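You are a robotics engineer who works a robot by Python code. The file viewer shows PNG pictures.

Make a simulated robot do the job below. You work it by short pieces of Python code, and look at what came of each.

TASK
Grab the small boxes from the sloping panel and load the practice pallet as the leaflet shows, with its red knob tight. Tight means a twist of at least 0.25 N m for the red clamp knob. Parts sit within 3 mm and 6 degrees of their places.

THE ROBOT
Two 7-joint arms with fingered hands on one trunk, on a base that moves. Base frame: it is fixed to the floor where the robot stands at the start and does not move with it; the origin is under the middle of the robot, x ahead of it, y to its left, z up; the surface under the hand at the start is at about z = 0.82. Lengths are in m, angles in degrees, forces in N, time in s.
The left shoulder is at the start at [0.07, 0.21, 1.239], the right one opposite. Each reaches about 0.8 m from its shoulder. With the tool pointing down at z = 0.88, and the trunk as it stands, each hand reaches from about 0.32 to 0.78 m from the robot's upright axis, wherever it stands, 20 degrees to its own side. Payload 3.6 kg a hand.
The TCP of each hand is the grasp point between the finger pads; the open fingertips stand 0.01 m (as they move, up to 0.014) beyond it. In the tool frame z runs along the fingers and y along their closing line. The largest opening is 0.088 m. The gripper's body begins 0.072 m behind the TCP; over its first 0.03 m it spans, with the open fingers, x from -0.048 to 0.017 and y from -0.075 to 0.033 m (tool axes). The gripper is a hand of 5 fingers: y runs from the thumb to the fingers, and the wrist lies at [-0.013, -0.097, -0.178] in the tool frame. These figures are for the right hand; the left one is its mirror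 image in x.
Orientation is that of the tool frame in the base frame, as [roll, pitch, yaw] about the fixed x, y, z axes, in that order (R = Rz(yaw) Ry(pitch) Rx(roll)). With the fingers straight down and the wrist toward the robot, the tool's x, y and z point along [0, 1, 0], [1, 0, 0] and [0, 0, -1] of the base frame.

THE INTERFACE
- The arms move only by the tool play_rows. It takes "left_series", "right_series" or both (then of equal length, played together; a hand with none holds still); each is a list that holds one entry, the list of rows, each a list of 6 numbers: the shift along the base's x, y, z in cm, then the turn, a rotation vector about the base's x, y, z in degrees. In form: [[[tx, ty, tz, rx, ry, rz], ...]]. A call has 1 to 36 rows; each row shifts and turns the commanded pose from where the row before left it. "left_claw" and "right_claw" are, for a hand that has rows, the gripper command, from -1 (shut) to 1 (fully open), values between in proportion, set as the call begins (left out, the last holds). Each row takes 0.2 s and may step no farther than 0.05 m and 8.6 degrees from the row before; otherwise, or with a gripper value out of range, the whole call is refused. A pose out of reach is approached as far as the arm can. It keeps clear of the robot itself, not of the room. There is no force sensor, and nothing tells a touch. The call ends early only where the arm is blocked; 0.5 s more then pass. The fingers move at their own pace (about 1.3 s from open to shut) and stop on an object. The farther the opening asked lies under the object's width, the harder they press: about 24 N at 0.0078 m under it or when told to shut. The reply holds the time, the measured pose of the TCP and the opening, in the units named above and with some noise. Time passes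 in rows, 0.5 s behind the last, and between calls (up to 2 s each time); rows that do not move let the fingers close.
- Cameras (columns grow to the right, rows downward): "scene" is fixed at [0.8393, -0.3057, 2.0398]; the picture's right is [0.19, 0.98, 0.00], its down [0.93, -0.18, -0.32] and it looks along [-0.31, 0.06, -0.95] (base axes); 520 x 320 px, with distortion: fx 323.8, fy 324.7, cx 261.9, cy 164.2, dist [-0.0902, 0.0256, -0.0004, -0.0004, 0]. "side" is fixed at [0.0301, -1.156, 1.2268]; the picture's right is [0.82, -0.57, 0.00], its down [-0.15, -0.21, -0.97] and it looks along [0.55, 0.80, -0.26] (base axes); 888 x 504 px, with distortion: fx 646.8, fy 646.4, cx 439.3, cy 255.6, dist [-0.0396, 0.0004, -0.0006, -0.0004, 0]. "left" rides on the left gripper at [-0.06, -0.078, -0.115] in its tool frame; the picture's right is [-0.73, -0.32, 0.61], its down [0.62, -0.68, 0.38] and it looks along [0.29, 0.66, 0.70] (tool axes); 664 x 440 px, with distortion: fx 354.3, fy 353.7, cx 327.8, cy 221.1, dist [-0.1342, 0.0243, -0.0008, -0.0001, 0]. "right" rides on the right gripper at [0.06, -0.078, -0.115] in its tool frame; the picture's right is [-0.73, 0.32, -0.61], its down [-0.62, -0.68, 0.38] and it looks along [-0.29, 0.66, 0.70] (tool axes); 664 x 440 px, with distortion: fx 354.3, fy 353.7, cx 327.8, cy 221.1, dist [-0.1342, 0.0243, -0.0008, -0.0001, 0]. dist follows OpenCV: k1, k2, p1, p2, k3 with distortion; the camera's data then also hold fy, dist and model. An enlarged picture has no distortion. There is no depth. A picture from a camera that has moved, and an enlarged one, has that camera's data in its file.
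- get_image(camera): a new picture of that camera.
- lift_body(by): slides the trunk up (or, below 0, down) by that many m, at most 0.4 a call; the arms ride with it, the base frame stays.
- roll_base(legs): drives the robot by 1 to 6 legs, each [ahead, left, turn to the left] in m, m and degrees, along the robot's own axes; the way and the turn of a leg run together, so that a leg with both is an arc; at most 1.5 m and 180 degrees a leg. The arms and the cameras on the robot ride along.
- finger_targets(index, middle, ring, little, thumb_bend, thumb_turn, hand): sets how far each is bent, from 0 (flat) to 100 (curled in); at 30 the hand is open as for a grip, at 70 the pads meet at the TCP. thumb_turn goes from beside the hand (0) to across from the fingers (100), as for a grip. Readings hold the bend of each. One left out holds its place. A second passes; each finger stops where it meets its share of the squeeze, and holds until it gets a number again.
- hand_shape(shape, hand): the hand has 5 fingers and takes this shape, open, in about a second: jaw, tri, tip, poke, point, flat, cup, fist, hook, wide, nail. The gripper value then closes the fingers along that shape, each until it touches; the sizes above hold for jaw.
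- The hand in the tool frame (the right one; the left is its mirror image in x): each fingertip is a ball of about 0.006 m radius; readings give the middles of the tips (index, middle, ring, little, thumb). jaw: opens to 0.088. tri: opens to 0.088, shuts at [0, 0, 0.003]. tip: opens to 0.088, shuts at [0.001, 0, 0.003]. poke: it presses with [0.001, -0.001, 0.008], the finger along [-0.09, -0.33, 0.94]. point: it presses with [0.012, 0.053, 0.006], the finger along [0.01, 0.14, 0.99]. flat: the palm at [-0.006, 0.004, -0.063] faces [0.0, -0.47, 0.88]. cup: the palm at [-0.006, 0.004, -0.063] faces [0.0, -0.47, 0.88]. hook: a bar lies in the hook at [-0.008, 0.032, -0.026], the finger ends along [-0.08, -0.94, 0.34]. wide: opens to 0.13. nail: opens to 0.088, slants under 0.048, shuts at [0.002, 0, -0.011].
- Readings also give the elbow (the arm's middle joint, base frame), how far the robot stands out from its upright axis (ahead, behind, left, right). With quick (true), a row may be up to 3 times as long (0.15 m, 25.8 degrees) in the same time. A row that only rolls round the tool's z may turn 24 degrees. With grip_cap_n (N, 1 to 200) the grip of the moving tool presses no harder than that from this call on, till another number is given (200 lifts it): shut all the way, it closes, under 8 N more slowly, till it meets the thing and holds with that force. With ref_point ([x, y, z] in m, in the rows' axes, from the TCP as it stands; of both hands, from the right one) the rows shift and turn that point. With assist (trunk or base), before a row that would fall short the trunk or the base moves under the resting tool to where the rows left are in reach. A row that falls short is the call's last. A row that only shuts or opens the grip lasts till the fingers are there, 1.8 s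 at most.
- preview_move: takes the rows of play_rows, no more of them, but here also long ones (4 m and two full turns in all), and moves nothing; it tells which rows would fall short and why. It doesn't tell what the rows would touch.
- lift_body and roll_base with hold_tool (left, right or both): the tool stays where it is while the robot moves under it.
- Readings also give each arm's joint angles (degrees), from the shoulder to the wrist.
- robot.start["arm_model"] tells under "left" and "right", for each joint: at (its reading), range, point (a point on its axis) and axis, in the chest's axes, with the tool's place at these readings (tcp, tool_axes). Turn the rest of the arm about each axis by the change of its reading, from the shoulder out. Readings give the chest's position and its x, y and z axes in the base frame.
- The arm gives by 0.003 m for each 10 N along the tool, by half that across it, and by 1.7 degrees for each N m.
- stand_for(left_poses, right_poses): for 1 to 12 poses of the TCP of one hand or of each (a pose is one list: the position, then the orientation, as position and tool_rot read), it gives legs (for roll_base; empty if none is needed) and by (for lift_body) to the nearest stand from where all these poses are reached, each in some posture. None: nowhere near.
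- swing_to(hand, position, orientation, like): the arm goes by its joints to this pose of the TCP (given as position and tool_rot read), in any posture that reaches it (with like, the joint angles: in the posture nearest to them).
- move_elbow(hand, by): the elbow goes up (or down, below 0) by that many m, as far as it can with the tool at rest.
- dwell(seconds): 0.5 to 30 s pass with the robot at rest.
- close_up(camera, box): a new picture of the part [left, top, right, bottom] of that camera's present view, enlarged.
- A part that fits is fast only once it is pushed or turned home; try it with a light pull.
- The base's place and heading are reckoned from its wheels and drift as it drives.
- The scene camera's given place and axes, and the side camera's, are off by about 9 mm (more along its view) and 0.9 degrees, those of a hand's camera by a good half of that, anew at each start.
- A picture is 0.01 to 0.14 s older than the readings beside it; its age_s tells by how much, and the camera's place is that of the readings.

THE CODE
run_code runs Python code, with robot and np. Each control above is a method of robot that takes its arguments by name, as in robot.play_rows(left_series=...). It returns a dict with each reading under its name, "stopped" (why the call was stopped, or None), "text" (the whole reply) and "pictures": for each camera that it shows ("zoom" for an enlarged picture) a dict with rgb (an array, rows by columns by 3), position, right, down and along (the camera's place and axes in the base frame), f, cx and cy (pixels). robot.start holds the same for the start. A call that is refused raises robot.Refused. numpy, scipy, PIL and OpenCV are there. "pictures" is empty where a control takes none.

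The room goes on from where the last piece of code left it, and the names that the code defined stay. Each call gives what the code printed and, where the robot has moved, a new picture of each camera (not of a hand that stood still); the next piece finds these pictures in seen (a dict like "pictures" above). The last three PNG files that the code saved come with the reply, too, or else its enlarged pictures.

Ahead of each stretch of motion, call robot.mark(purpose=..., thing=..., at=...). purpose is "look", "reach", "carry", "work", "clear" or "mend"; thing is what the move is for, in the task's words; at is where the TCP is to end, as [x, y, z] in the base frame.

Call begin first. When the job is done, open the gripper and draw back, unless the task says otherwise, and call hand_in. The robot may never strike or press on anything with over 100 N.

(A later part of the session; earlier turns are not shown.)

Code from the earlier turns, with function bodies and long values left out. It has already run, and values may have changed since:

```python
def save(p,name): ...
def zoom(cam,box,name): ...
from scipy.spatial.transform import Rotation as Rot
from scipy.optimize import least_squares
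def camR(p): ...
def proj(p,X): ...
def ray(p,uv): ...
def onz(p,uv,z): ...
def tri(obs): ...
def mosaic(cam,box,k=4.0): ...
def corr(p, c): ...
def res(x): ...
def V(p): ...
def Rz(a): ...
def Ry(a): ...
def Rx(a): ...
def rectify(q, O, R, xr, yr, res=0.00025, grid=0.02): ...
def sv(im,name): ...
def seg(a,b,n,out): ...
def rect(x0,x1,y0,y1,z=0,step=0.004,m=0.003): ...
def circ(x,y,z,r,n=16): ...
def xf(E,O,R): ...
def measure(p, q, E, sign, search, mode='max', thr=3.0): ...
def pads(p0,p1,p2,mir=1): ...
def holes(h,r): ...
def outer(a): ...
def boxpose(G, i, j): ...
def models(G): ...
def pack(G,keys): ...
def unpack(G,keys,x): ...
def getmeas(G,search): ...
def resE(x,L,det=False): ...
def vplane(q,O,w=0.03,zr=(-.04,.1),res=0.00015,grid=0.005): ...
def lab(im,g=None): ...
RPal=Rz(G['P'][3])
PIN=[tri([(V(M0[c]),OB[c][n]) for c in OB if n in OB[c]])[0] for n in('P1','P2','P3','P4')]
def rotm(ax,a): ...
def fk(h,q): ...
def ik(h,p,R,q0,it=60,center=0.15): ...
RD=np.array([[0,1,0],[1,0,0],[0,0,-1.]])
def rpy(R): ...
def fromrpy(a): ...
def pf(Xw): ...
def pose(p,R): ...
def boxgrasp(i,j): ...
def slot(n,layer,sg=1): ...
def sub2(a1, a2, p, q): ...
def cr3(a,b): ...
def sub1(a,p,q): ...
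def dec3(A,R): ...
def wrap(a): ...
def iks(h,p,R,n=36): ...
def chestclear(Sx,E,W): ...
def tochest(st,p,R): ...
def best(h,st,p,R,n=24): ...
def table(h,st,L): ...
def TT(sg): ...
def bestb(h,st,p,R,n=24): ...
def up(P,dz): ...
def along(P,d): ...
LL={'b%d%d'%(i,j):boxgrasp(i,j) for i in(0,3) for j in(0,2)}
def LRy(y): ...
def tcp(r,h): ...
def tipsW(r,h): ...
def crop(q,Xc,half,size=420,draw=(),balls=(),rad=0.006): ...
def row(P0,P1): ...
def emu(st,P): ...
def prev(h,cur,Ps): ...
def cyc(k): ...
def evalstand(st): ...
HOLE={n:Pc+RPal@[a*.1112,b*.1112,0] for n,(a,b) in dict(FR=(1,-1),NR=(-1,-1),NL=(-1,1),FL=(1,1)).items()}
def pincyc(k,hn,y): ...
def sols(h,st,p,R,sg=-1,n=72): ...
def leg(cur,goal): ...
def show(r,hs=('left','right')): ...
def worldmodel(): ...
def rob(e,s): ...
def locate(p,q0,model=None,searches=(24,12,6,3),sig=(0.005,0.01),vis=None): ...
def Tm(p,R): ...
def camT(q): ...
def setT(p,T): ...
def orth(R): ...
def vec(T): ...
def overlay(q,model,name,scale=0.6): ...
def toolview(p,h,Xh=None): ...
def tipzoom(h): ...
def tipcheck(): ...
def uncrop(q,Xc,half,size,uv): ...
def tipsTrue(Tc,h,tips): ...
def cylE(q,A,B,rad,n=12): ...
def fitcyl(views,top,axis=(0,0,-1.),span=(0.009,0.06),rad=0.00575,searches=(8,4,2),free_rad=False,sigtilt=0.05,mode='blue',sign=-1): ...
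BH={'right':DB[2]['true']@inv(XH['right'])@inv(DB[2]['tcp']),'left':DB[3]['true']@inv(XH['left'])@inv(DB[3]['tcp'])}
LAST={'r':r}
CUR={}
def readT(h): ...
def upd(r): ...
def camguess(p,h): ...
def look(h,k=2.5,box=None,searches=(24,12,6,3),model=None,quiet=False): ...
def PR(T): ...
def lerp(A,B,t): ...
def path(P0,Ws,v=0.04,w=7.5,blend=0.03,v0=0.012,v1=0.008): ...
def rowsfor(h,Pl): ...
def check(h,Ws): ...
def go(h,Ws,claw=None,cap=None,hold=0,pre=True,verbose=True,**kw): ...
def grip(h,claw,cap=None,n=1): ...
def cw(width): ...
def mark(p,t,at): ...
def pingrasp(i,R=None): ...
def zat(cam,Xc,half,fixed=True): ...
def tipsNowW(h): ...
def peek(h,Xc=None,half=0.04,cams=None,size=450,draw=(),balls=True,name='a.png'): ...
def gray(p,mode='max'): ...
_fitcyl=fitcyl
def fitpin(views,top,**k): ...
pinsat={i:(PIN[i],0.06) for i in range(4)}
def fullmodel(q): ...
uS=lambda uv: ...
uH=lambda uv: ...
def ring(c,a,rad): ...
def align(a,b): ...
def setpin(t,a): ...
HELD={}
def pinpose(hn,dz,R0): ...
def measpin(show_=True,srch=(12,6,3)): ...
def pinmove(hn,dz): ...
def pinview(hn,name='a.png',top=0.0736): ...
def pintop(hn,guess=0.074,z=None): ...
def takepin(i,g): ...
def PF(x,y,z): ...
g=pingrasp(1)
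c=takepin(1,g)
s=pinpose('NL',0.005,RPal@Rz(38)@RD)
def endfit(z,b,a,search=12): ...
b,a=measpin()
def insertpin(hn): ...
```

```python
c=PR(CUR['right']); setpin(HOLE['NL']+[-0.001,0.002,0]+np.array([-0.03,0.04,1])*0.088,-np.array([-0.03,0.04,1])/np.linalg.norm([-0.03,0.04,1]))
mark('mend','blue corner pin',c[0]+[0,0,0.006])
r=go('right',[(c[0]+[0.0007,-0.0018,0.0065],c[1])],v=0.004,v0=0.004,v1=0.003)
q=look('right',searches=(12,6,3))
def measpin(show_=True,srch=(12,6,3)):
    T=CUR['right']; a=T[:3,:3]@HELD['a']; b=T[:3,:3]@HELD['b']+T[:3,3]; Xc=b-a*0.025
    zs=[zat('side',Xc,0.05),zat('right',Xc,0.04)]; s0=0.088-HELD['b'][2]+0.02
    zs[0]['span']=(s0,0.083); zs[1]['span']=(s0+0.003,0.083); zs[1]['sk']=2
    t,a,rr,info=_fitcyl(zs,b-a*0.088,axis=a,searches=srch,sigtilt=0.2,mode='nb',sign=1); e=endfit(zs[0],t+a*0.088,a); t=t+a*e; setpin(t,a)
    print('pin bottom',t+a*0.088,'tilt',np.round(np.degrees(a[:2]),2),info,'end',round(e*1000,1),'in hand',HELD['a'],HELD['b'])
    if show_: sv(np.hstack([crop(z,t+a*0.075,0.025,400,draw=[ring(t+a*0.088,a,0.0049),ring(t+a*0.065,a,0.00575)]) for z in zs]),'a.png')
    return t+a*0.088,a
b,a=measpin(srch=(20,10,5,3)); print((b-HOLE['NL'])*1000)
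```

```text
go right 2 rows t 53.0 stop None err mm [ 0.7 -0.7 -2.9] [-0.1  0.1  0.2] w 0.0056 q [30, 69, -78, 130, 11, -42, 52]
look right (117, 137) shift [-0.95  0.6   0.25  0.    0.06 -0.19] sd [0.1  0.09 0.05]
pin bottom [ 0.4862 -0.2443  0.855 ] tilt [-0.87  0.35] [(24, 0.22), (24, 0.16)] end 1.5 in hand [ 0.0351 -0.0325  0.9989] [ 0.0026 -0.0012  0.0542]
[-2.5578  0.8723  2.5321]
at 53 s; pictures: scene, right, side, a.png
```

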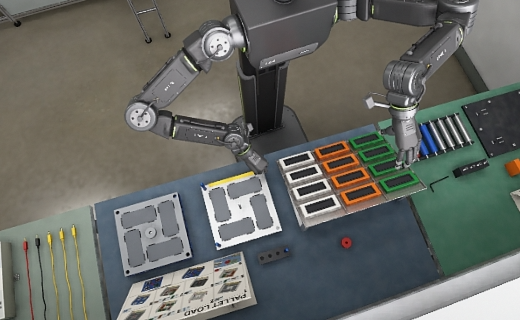

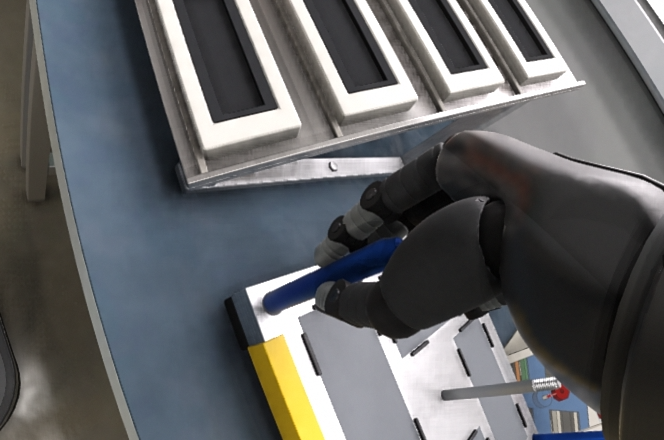

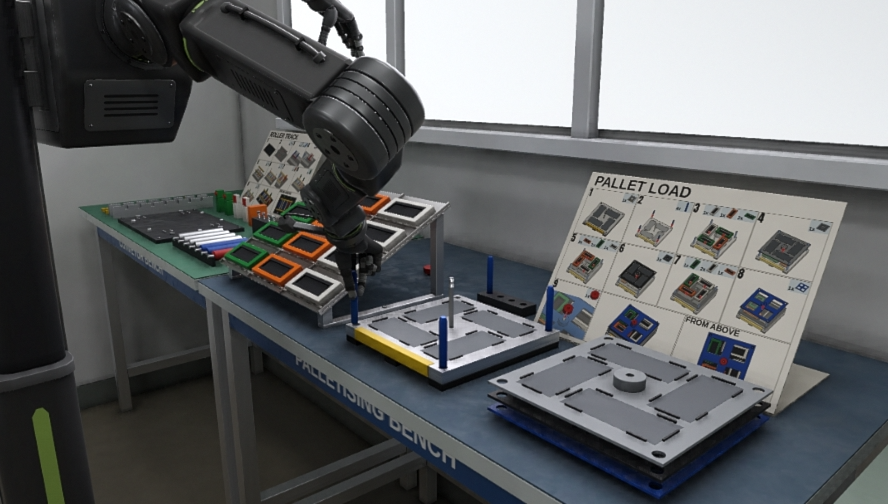

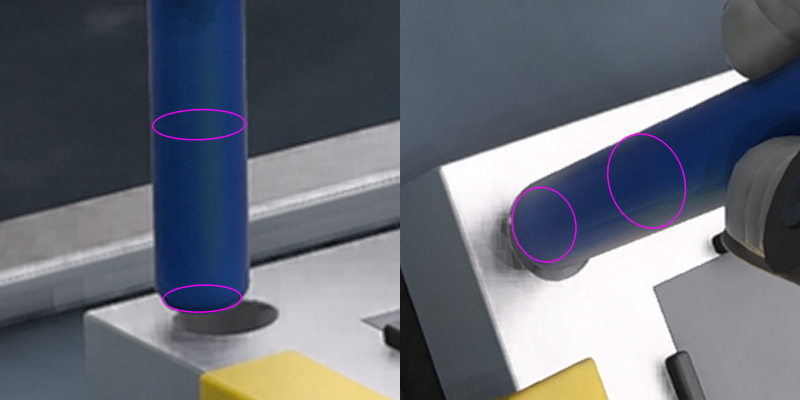

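```python
r=go('right',[pinmove('NL',0.0015)],v=0.003,v0=0.002,v1=0.002)
q=look('right',searches=(12,6,3))
b,a=measpin(); print((b-HOLE['NL'])*1000)
```

```text
go right 2 rows t 53.9 stop None err mm [-1.1 -0.5 -0.4] [-0.1 -0.1 -0.1] w 0.0043 q [30, 69, -78, 129, 11, -42, 52]
look right (114, 136) shift [0.84 0.52 0.2  0.07 0.08 0.11] sd [0.11 0.09 0.05]
pin bottom [ 0.4913 -0.2443  0.8538] tilt [2.42 1.48] [(24, 0.19), (23, 0.15)] end 0.0 in hand [0.0102 0.0231 0.9997] [0.0013 0.0015 0.0542]
[2.6063 0.8322 1.4192]
at 54 s; pictures: scene, side, a.png
```

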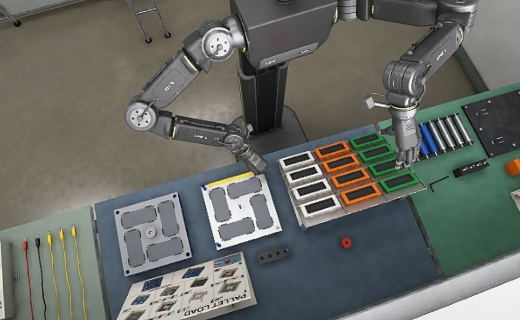

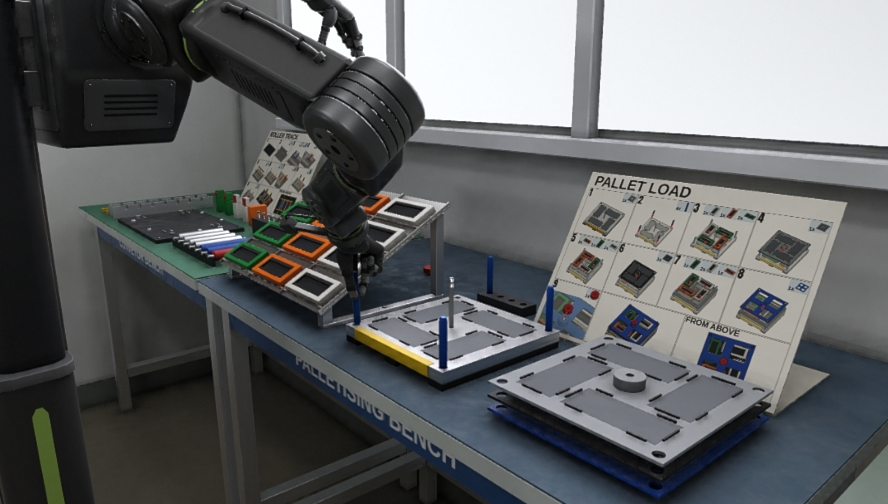

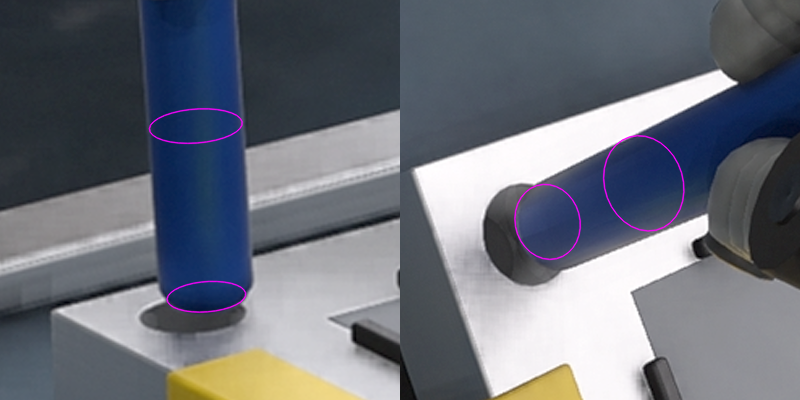

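```python
print(r['right_fingertips'],r['right_bend'])
r=go('right',[pinmove('NL',0.0008),pinmove('NL',-0.0025)],v=0.003,v0=0.003,v1=0.003,blend=0.0003); print(r['right_fingertips'],r['right_bend'])
q=look('right',searches=(12,6,3))
b,a=measpin(); print((b-HOLE['NL'])*1000)
```

```text
[[0.0086, 0.0077, 0.0044], [-0.0076, 0.0051, 0.0017], [-0.0204, -0.004, -0.0555], [-0.0308, -0.0048, -0.0596], [-0.0002, -0.0102, 0.0017]] [68.0, 71.0, 100.0, 100.0, 66.0, 100.0]
go right 3 rows t 55.2 stop None err mm [-0.1  1.5  1.7] [ 0.  0. -0.] w 0.0062 q [29, 69, -78, 129, 10, -42, 53]
[[0.0083, 0.0074, 0.0029], [-0.0071, 0.0063, 0.0021], [-0.021, -0.0029, -0.0537], [-0.0309, -0.0046, -0.0574], [0.0004, -0.0114, 0.0021]] [69.0, 70.0, 100.0, 100.0, 65.0, 100.0]
look right (103, 125) shift [ 0.2  -1.16 -1.26  0.    0.03 -0.  ] sd [0.13 0.09 0.07]
pin bottom [ 0.4889 -0.2435  0.8515] tilt [3.42 3.19] [(24, 0.17), (21, 0.19)] end -1.0 in hand [0.0198 0.0565 0.9982] [0.0022 0.0025 0.0531]
[ 0.1568  1.6624 -0.9316]
at 55 s; pictures: scene, right, side, a.png
```

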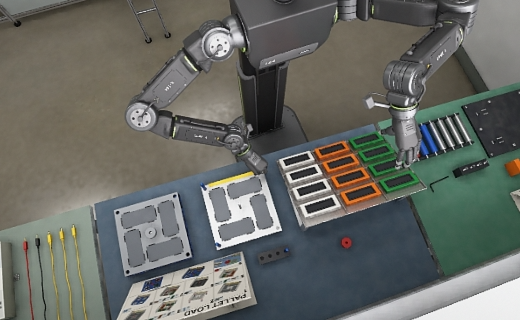

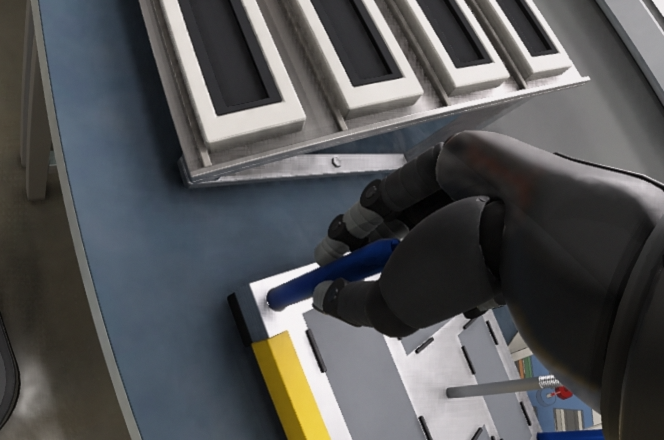

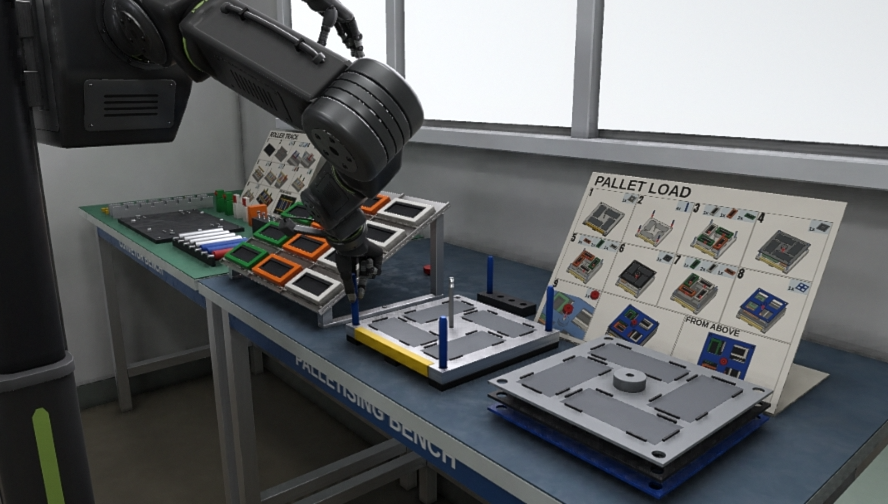

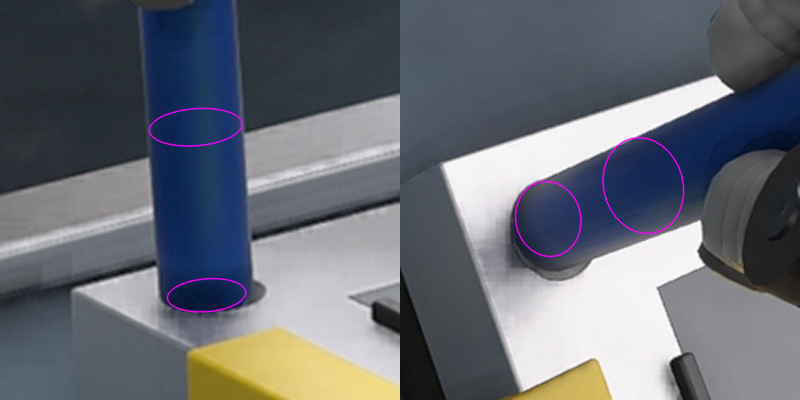

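```python
e=pinpose('NL',-0.015,CUR['right'][:3,:3]); mark('carry','blue corner pin',e[0])
r=go('right',[pinmove('NL',-0.003),e],v=0.003,w=1.2,v0=0.002,v1=0.003,blend=0.0005)
q=look('right',searches=(12,6,3)); T=CUR['right']; print('expected end',(T[:3,:3]@HELD['b']+T[:3,3]-HOLE['NL'])*1000)
Xc=HOLE['NL']+[0,0,0.035]; zs=[zat('side',Xc,0.055),zat('right',Xc,0.05)]
sv(np.hstack([crop(z,Xc,0.05,400,draw=[ring(HOLE['NL']+[0,0,0.0743],np.array([0,0,1.]),0.0037)]) for z in zs]),'a.png')
```

```text
go right 6 rows t 56.9 stop None err mm [ 1.7  0.5 -0.6] [ 0.2  0.1 -0.1] w 0.0069 q [32, 66, -80, 126, 17, -45, 48]
look right (80, 94) shift [-1.62 -0.51  0.96 -0.04  0.    0.08] sd [0.15 0.11 0.07]
expected end [ -0.0356   0.1463 -14.6113]
at 57 s; pictures: scene, right, side, a.png
```

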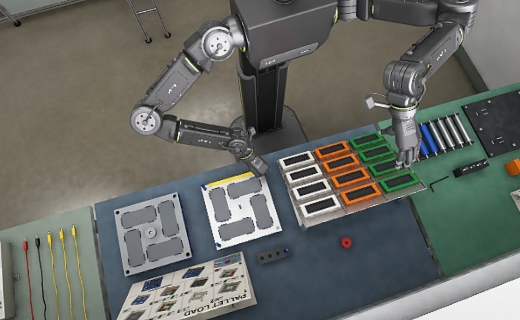

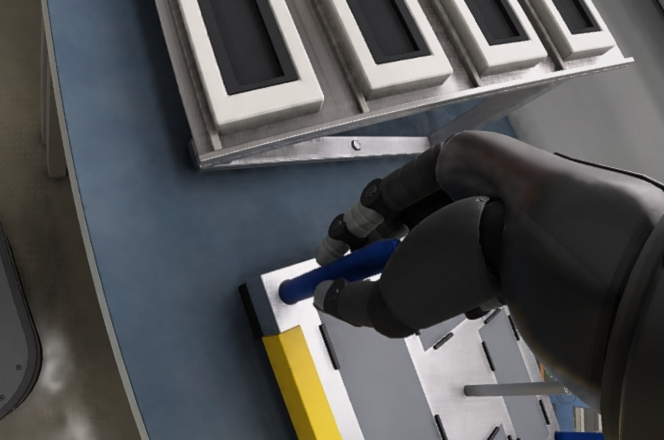

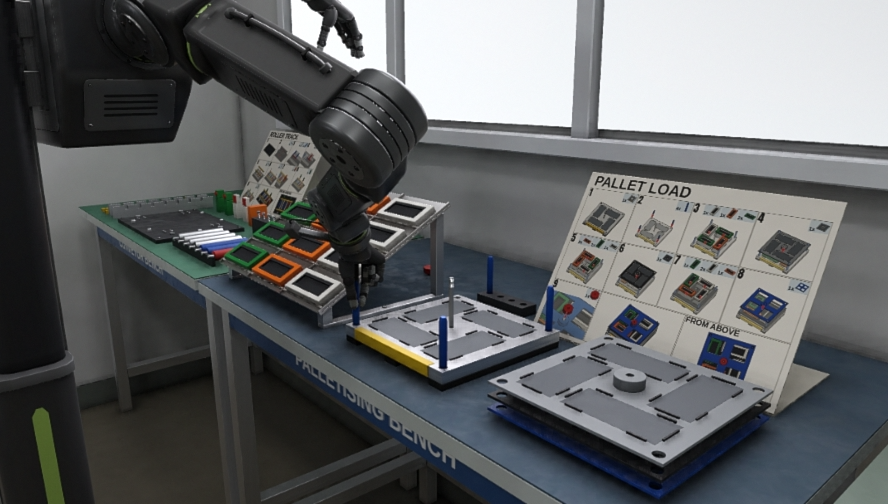

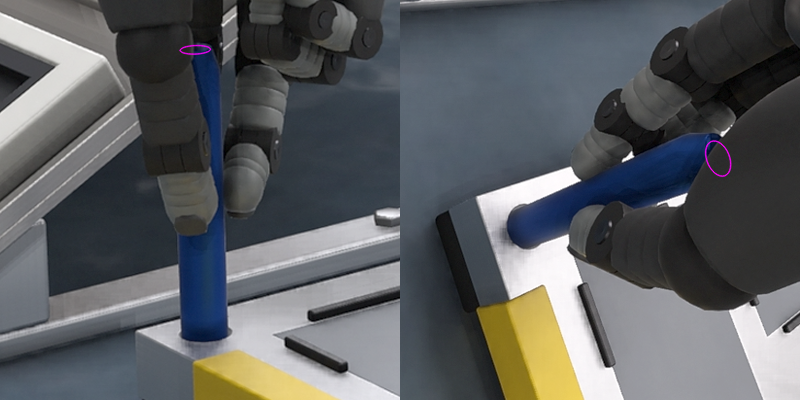

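```python
def settle(r,h,Tgt):
    LAST['r']=r; Tr=BH[h]@readT(h); e=Tr[:3,3]-Tgt[:3,3]
    CUR[h]=Tgt if np.linalg.norm(e)<0.006 else Tr
    return e,Rot.from_matrix(Tr[:3,:3]@Tgt[:3,:3].T).as_rotvec(degrees=True)
def go(h,Ws,claw=None,cap=None,hold=0,pre=True,verbose=True,**kw):
    Pl=path(PR(CUR[h]),Ws,**kw); rows=rowsfor(h,Pl)+[[0.]*6]*hold
    assert len(rows)<=36,len(rows)
    if pre:
        t=robot.preview_move(**{h+'_series':[rows]})['text'].split('\n')[0]
        if 'every row' not in t: raise RuntimeError(t)
    a={h+'_series':[rows]}
    if claw is not None: a[h+'_claw']=float(claw)
    if cap is not None: a['grip_cap_n']=cap
    r=robot.play_rows(**a); e,er=settle(r,h,Tm(*Ws[-1]))
    if verbose: print('go',h,len(rows),'rows t',r['time'],'stop',r['stopped'],'err mm',np.round(e*1000,1),np.round(er,1),'w',r[h+'_width'],'q',np.round(r[h+'_joint angles']).astype(int).tolist())
    if r['stopped']: raise RuntimeError(r['text'][:600])
    return r
def grip(h,claw,cap=None,n=1):
    a={h+'_series':[[[0.]*6]*n],h+'_claw':float(claw)}
    if cap is not None: a['grip_cap_n']=cap
    r=robot.play_rows(**a); settle(r,h,CUR[h]); print('grip',h,'t',r['time'],'w',r[h+'_width'],'tips',np.round(np.array(r[h+'_fingertips'])*1000,1).tolist()); return r
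c=PR(CUR['right']); R1=RPal@Rz(30)@RD; g=pingrasp(0,R1)
mark('clear','blue corner pin',c[0]+[0,0,0.05])
r=grip('right',cw(0.03),cap=200)
mark('reach','blue corner pin',g[0])
Ws=[up(c,0.062),(PF(0.05,0.10,0.115),RPal@Rz(35)@RD),up(g,0.07),up(g,0.04)]
r=go('right',Ws,blend=[0.015,0.08,0.02])
q=look('right',searches=(20,10,5,3)); print((CUR['right'][:3,3]-g[0])*1000)
zs=[zat('side',HOLE['NL']+[0,0,0.04],0.045),zat('scene',PF(0.14,0.15,0.15),0.1)]
sv(np.hstack([crop(zs[0],HOLE['NL']+[0,0,0.04],0.045,400,draw=[ring(HOLE['NL']+[0,0,0.0743],np.array([0,0,1.]),0.0037)]),crop(zs[1],PF(0.14,0.15,0.15),0.1,400)]),'a.png')
```

```text
grip right t 58.6 w 0.0306 tips [[7.0, 21.2, 2.6], [-7.0, 20.5, 2.6], [-21.1, -5.6, -47.4], [-31.6, -7.2, -52.3], [-1.8, -22.4, 1.4]]
go right 13 rows t 62.4 stop None err mm [ 0.4 -1.1 -2. ] [ 0.  -0.3  0.2] w 0.0307 q [60, 34, -74, 61, 68, -39, 1]
look right (43, 52) shift [-0.74 -2.85 -1.83 -0.    0.2   0.08] sd [0.72 0.38 0.54]
[-0.7364 -2.8533 38.1654]
at 62 s; pictures: scene, right, side, a.png
```

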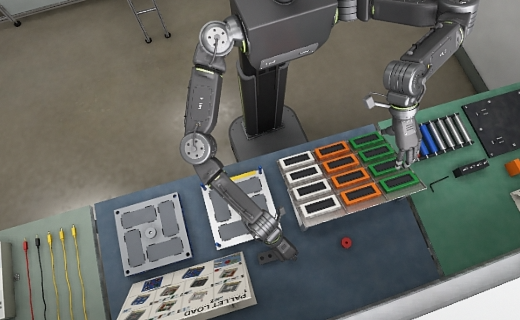

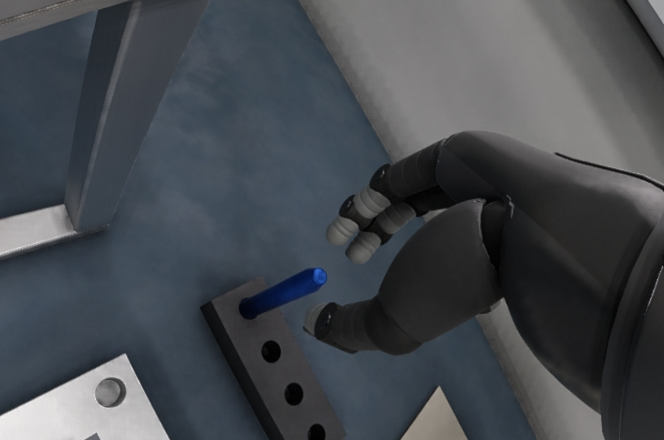

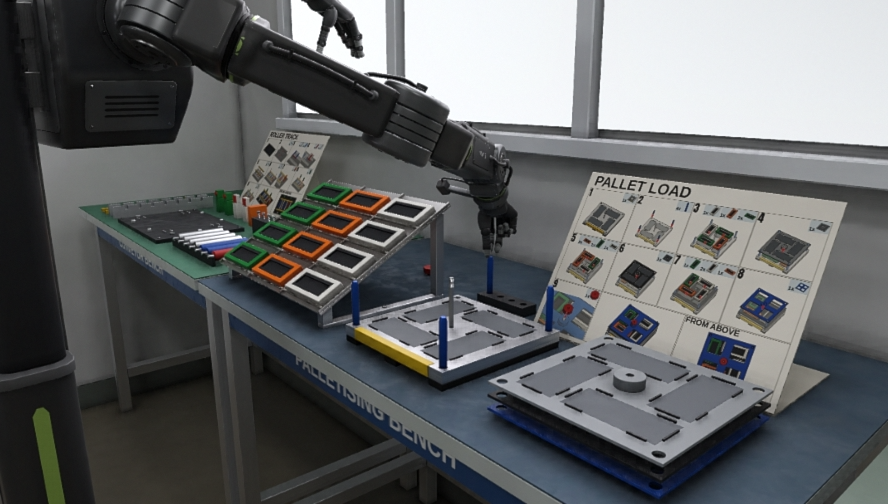

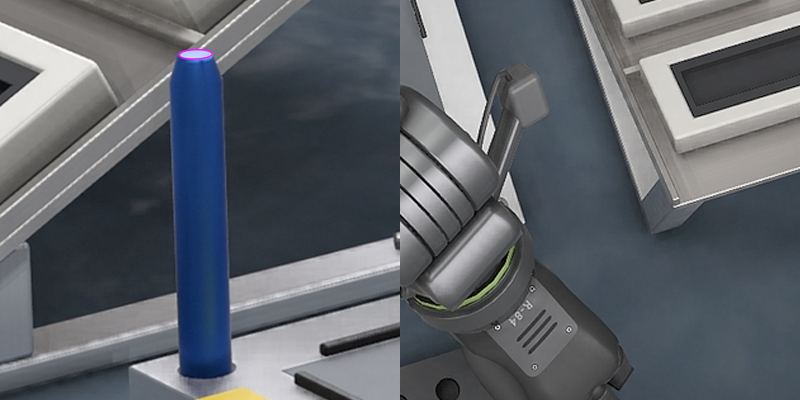

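```python
r=go('right',[up(g,0.028),g],v=0.015)
r=grip('right',cw(0.0045))
c=PR(CUR['right']); setpin(PIN[0],np.array([0,0,-1.])); del pinsat[0]
s=pinpose('FL',0.005,R1)
mark('carry','blue corner pin',s[0])
r=go('right',[up(c,0.048),up(s,0.018),s],blend=[0.015,0.015],v0=0.008,v=0.03); print(r['right_fingertips'])
q=look('right',searches=(16,8,3))
b,a=measpin(srch=(25,12,6,3)); print((b-HOLE['FL'])*1000)
```

```text
go right 4 rows t 63.6 stop None err mm [-1.8  0.  -0.3] [0.1 0.3 0.2] w 0.0307 q [57, 30, -74, 53, 70, -35, -5]
grip right t 65.2 w 0.0088 tips [[7.7, 8.7, 2.7], [-7.6, 9.8, 1.6], [-20.6, -5.8, -51.4], [-29.8, -6.7, -56.6], [0.8, -6.4, 0.4]]
go right 8 rows t 67.5 stop None err mm [-1.  -1.2  2.4] [ 0.   0.3 -0.1] w 0.0081 q [52, 47, -75, 88, 51, -40, 23]
[[0.0073, 0.0078, 0.0032], [-0.0095, 0.0087, 0.0031], [-0.0214, -0.0039, -0.0552], [-0.0309, -0.0054, -0.0588], [-0.0001, -0.0059, 0.0011]]
look right (36, 38) shift [-0.5  -0.48  2.18  0.04 -0.18 -0.07] sd [0.65 0.47 0.3 ]
pin bottom [ 0.7069 -0.2273  0.859 ] tilt [-5.   -2.71] [(24, 0.11), (24, 0.13)] end 1.0 in hand [ 0.0127 -0.1016  0.9947] [ 0.0003 -0.0025  0.0636]
[-3.356  -2.1911  6.602 ]
at 67 s; pictures: scene, right, side, a.png
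```

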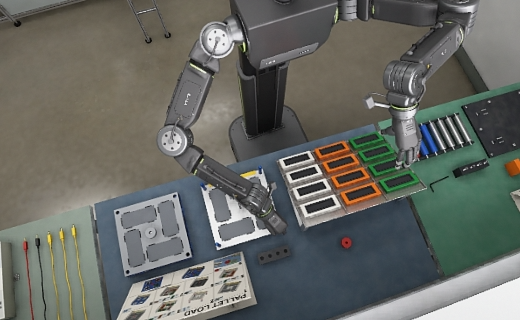

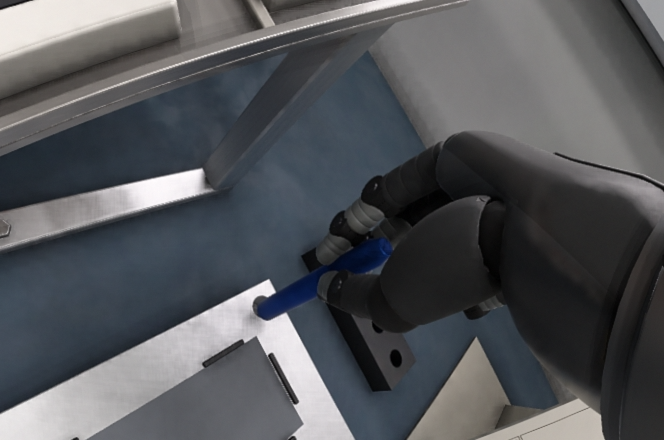

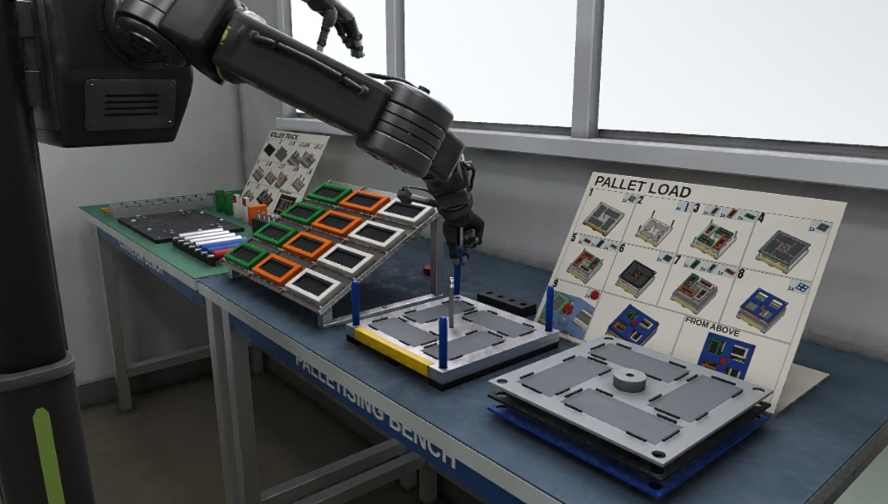

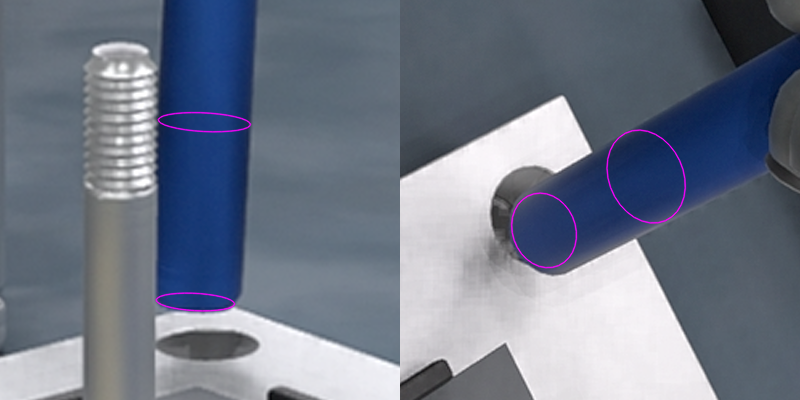

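```python
r=go('right',[pinpose('FL',0.002,CUR['right'][:3,:3])],v=0.006,w=3,v0=0.004,v1=0.003); print(r['right_fingertips'])
q=look('right',searches=(12,6,3))
b,a=measpin(srch=(16,8,4,3)); print((b-HOLE['FL'])*1000)
```

```text
go right 3 rows t 68.5 stop None err mm [-0.4 -0.3 -1.4] [-0.   0.3  0.1] w 0.0081 q [48, 49, -73, 91, 43, -35, 28]
[[0.0077, 0.0088, 0.002], [-0.008, 0.0091, 0.0033], [-0.0214, -0.0039, -0.0552], [-0.0309, -0.0054, -0.0588], [-0.0006, -0.0074, 0.0011]]
look right (32, 33) shift [-0.81  0.32 -1.31  0.13 -0.02  0.11] sd [0.71 0.69 0.5 ]
pin bottom [ 0.7131 -0.2215  0.8536] tilt [5.66 3.07] [(15, 0.28), (24, 0.05)] end 0.1 in hand [-0.0021  0.0085  1.    ] [0.0008 0.0023 0.0636]
[2.9067 3.5935 1.1421]
at 69 s; pictures: scene, right, side, a.png
```

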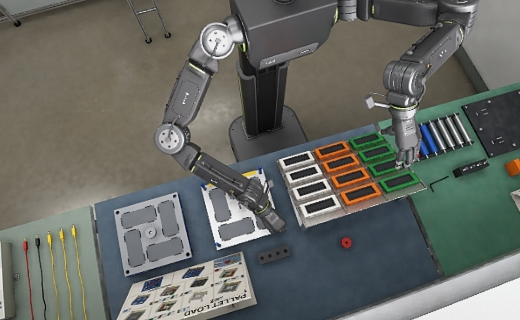

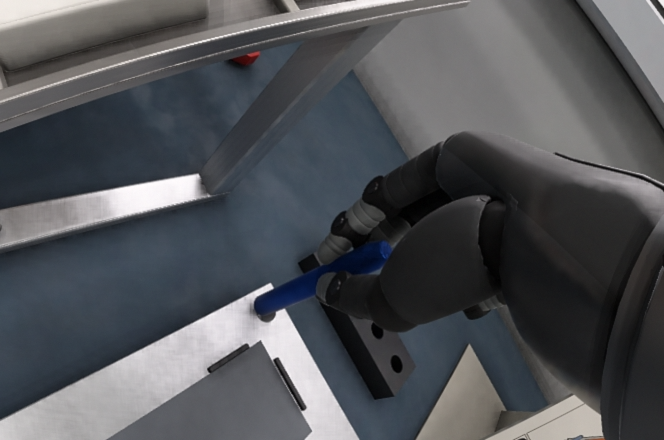

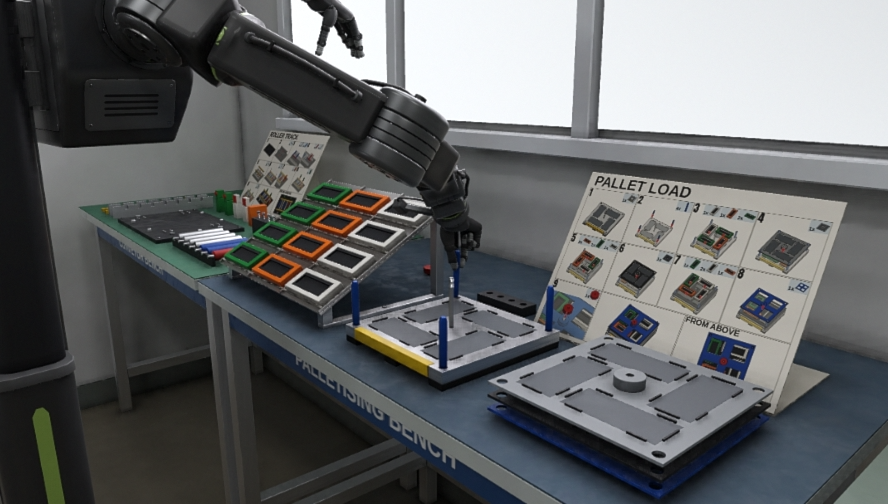

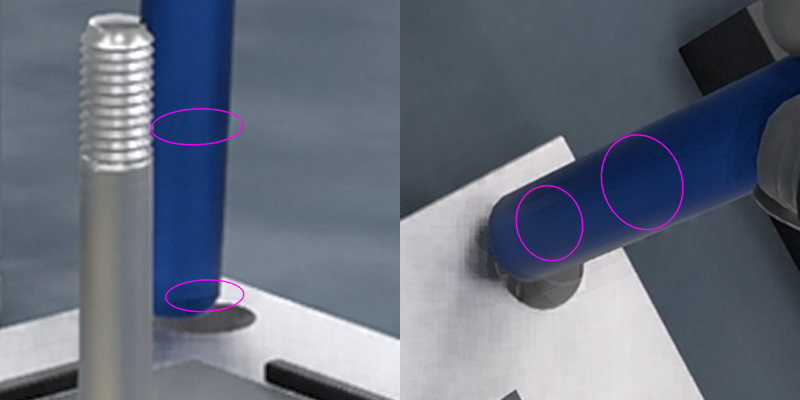

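```python
Xc=HOLE['FL']+[0,0,0.02]; zs=[zat('side',Xc,0.05),zat('right',Xc,0.04),zat('scene',Xc,0.03)]
def sil_fit(zs,b0,a0,use):
    # use: per view list of (side index, span)
    def EE(q,x,u):
        b=b0+[x[0],x[1],0]; a=a0+[x[2],x[3],0]; a=a/np.linalg.norm(a)
        return np.vstack([cylE(q,b-a*sp[0],b-a*sp[1],0.00575)[12*k:12*k+12] for k,sp in u])
    x=np.zeros(4)
    for s in(20,10,5,3):
        Ms=[measure(q,q,EE(q,x,u),1,s*k_,'nb',thr=2) for q,u,k_ in zip(zs,use,(1,2))]
        f=lambda x:[((proj(q,EE(q,x,u)[ok,:3])-m[ok])*n[ok]).sum(1)*((b0-q['position'])@q['along'])/q['f']*1000 for q,u,(m,n,ok) in zip(zs,use,Ms)]
        x=least_squares(lambda x:rob(np.concatenate(f(x))/0.2,1.5),x,x_scale=0.001).x
    a=a0+[x[2],x[3],0]; print([np.round(np.median(np.abs(e)),2) for e in f(x)]); return b0+[x[0],x[1],0],a/np.linalg.norm(a)
E=cylE(zs[0],HOLE['FL']+[0,0,0.005],HOLE['FL']+[0,0,.03],0.00575); kr=int(proj(zs[0],E[12,:3])[0,0]>proj(zs[0],E[0,:3])[0,0])
b,a=sil_fit(zs[:2],HOLE['FL']+[-0.002,0.003,0.001],np.array([-0.02,0.03,-1]),[[(kr,(0.004,0.04)),(1-kr,(0.04,0.047))],[(0,(0.004,0.035)),(1,(0.004,0.035))]])
print((b-HOLE['FL'])*1000,np.degrees(a[:2]))
sv(np.hstack([crop(z,HOLE['FL']+[0,0,0.008],0.018,450,draw=[ring(b,a,0.0047),ring(b-a*0.0012,a,0.00575),ring(HOLE['FL'],np.array([0,0,1.]),0.0065)]) for z in zs]),'a.png')
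```

```text
[np.float64(0.03), np.float64(0.19)]
[-2.6249  3.3916  1.    ] [-1.5831  2.598 ]
at 69 s; pictures: a.png
```

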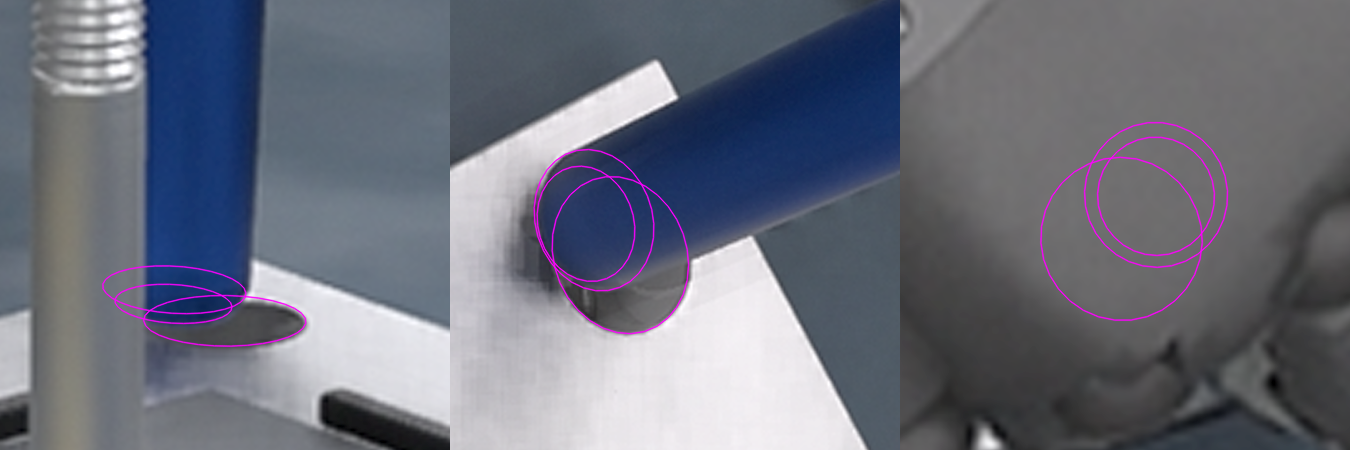

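```python
setpin(b-a*0.088,a)
r=go('right',[pinmove('FL',0.001),pinmove('FL',-0.0025)],v=0.003,v0=0.003,v1=0.003,blend=0.0003); print(r['right_fingertips'],r['right_bend'])
def meas4(b0,a0):
    global zs
    Xc=HOLE['FL']+[0,0,0.02]; zs=[zat('side',Xc,0.05),zat('right',Xc,0.04)]
    b,a=sil_fit(zs,b0,a0,[[(kr,(0.006,0.04)),(1-kr,(0.04,0.047))],[(0,(0.006,0.035)),(1,(0.006,0.035))]])
    print((b-HOLE['FL'])*1000,np.degrees(a[:2]))
    sv(np.hstack([crop(z,HOLE['FL']+[0,0,0.008],0.018,450,draw=[ring(b-a*0.0012,a,0.00575),ring(HOLE['FL'],np.array([0,0,1.]),0.0065)]) for z in zs]),'a.png'); return b,a
b,a=meas4(HOLE['FL']+[0,0,-0.001],a)
```

```text
go right 3 rows t 69.5 stop None err mm [-0.7 -0.5  1.1] [ 0.1 -0.   0. ] w 0.0079 q [48, 49, -73, 90, 44, -34, 27]
[[0.0077, 0.0088, 0.002], [-0.008, 0.0091, 0.0033], [-0.0214, -0.0039, -0.0552], [-0.0309, -0.0054, -0.0588], [-0.0003, -0.0063, 0.0011]] [67.0, 68.0, 100.0, 100.0, 67.0, 100.0]
[np.float64(0.03), np.float64(0.21)]
[ 0.4308  0.0684 -1.    ] [-1.4964  2.6596]
at 69 s; pictures: scene, right, side, a.png
```

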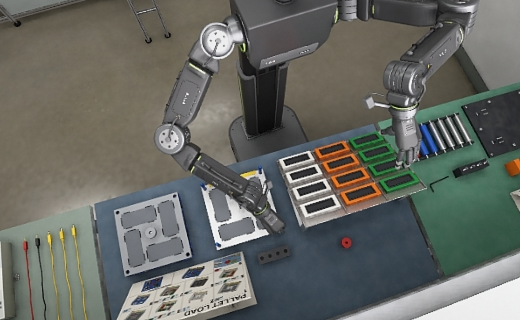

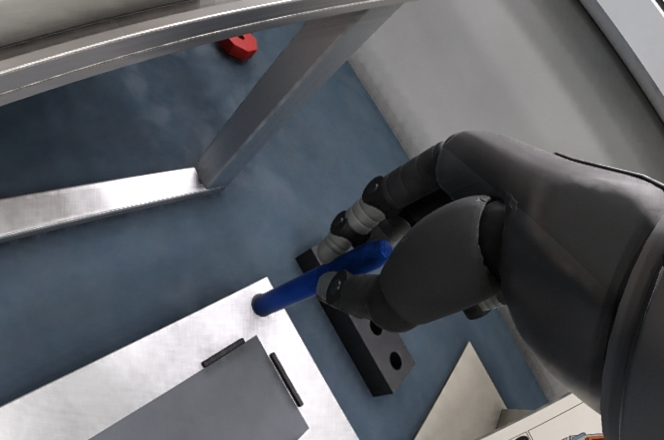

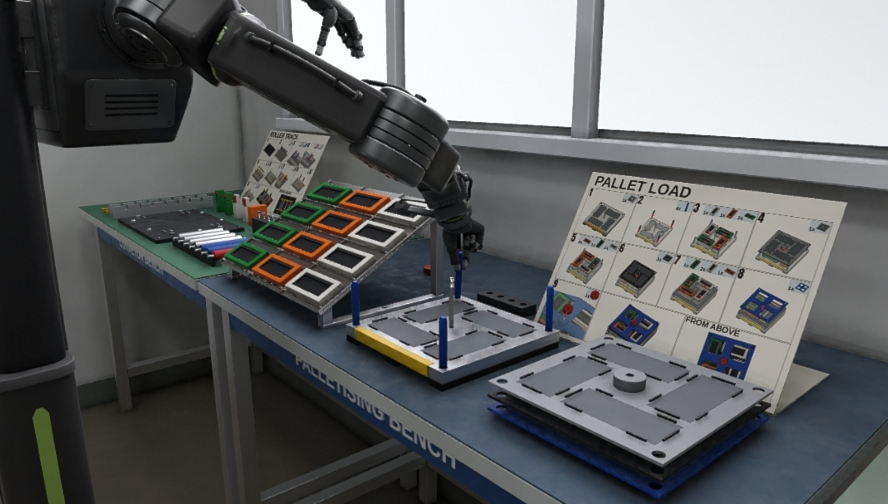

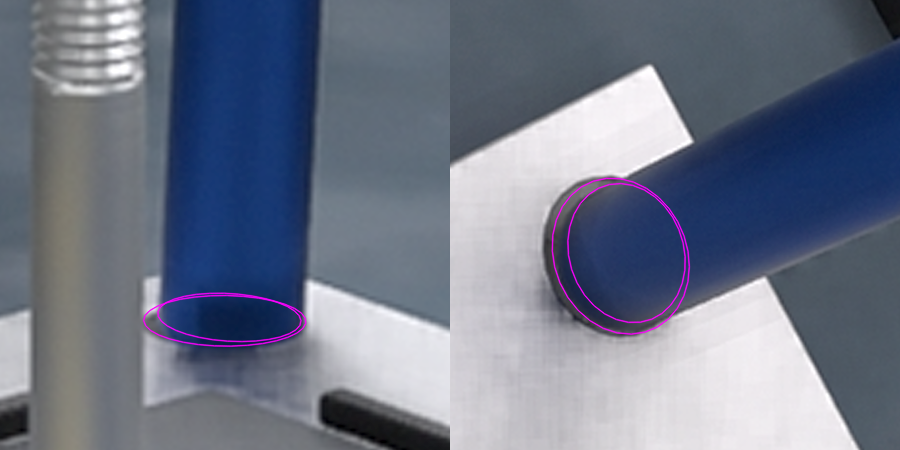

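```python
e=pinpose('FL',-0.015,CUR['right'][:3,:3]); mark('carry','blue corner pin',e[0])
r=go('right',[e],v=0.004,w=1.2,v0=0.003,v1=0.003)
q=look('right',searches=(12,6,3)); T=CUR['right']; print('expected end',(T[:3,:3]@HELD['b']+T[:3,3]-HOLE['FL'])*1000)
Xc=HOLE['FL']+[0,0,0.035]; zs=[zat('side',Xc,0.055),zat('right',Xc,0.05)]
sv(np.hstack([crop(z,Xc,0.05,400,draw=[ring(HOLE['FL']+[0,0,0.0743],np.array([0,0,1.]),0.0037)]) for z in zs]),'a.png')
```

```text
go right 4 rows t 70.6 stop None err mm [0.4 0.7 1. ] [ 0.  -0.1  0.1] w 0.0079 q [47, 48, -74, 89, 37, -34, 31]
look right (31, 36) shift [ 1.33 -0.62  0.39  0.15 -0.09 -0.06] sd [0.63 0.63 0.48]
expected end [  1.4317  -0.4547 -14.5963]
at 71 s; pictures: scene, right, side, a.png
```

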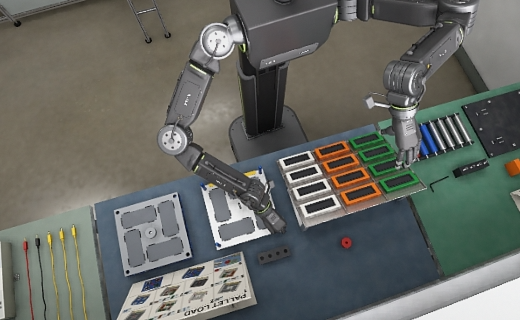

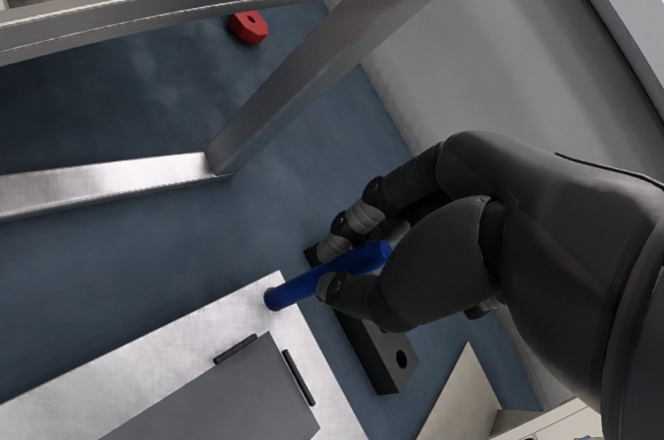

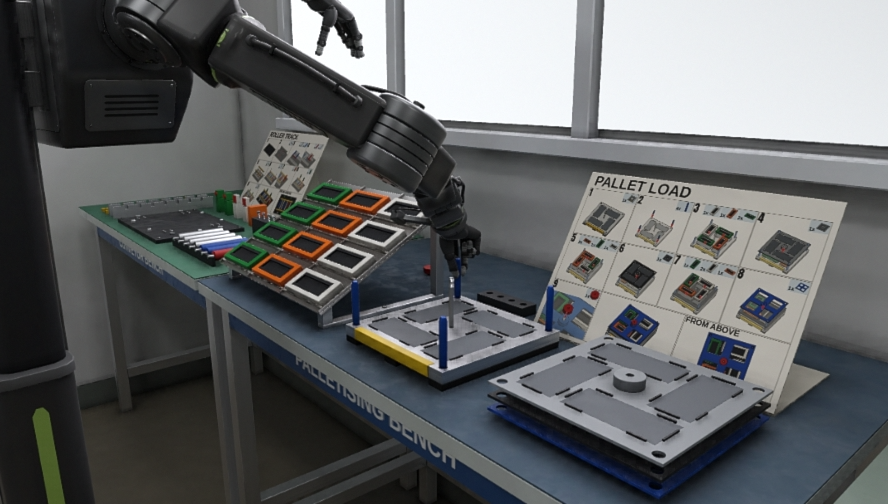

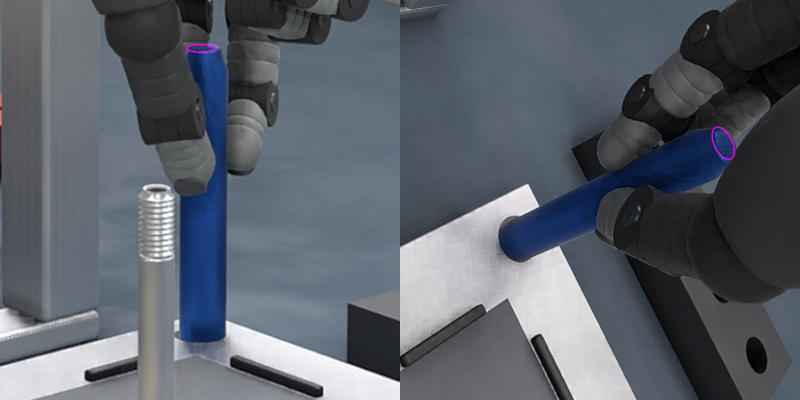

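```python
c=PR(CUR['right']); park=(np.array([0.60,-0.46,1.06]),RPal@Rz(20)@RD)
mark('clear','blue corner pin',park[0])
r=grip('right',cw(0.03))
r=go('right',[up(c,0.07),park],blend=[0.02])
q=look('right',searches=(16,8,3))
def emu(st,P):
    b=LAST['r']['robot x, y, heading']; Rb=Rz(b[2]-st[2]); return Rb@(P[0]-[st[0],st[1],st[3]])+[b[0],b[1],1.318],Rb@P[1]
cur=tcp(LAST['r'],'left')
for st in[(0.11,-0.37,10,1.318),(0.10,-0.36,10,1.318),(0.12,-0.37,12,1.318),(0.10,-0.38,8,1.318)]:
    print(st,evalstand(st)); print('  L',[int(bestb('left',st,*LL[k],n=36)[1]) for k in LL])
print(list(LL))
```

```text
grip right t 72.5 w 0.0294 tips [[8.4, 20.4, 2.8], [-6.4, 21.3, 2.8], [-21.4, -4.6, -46.7], [-31.5, -6.6, -53.6], [-0.3, -20.9, 2.8]]
go right 12 rows t 75.8 stop None err mm [-0.1 -1.2 -2. ] [-0.2 -0.  -0. ] w 0.0297 q [49, 98, -68, 117, 80, -34, 8]
look right (214, 221) shift [-1.    1.91 -2.2  -0.39  0.1   0.13] sd [0.21 0.16 0.08]
(0.11, -0.37, 10, 1.318) [(2, [4, 5, 6], 'joint 3, 5 at its end ', '0.441'), (6, [4], 'joint 3, 7 at its end ', '0.173'), (9, [2], 'joint 7 at its end (1 ', '0.052')]
  L [26, 46, 35, 62, 15, 28, 13, 14, 13, 12, 25, 43, 30, 41, 16, 27, 18, 24, 34, 10, 36, 20]
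(0.1, -0.36, 10, 1.318) [(2, [4, 5, 6], 'joint 3, 5 at its end ', '0.443'), (4, [5], 'the arm is stretched', '0.01'), (5, [-1], 'the arm is stretched', '0.01')]
  L [27, 48, 34, 62, 15, 28, 14, 14, 14, 13, 21, 42, 27, 40, 11, 26, 17, 25, 30, -1, 35, 15]
(0.12, -0.37, 12, 1.318) [(2, [4, 5, 6], 'joint 3, 5 at its end ', '0.43'), (6, [2], 'joint 7 at its end (1 ', '0.033'), (9, [2], 'joint 7 at its end (1 ', '0.039')]
  L [26, 46, 34, 63, 14, 28, 13, 13, 13, 12, 23, 43, 28, 41, 14, 26, 18, 24, 33, 9, 36, 18]
(0.1, -0.38, 8, 1.318) [(2, [4, 5, 6], 'joint 3, 5 at its end ', '0.437'), (6, [1, 2, 4], 'joint 7 at its end (1 ', '0.009'), (9, [1, 2, 3, 4, 5, 6], 'joint 3, 7 at its end ', '0.013')]
  L [27, 45, 36, 58, 15, 30, 13, 15, 14, 13, 28, 42, 33, 40, 19, 30, 22, 25, 34, 14, 35, 23]
['b00', 'b02', 'b30', 'b32', 'b00u', 'b30u', 'A', 'Am', 'Au', 'Amu', 'B', 'Bm', 'Bu', 'Bmu', 'C', 'Cm', 'Cu', 'Cmu', 'D', 'Dm', 'Du', 'Dmu']
at 76 s; pictures: scene, right, side, 566_zoom.png, 567_zoom.png, 568_zoom.png
```

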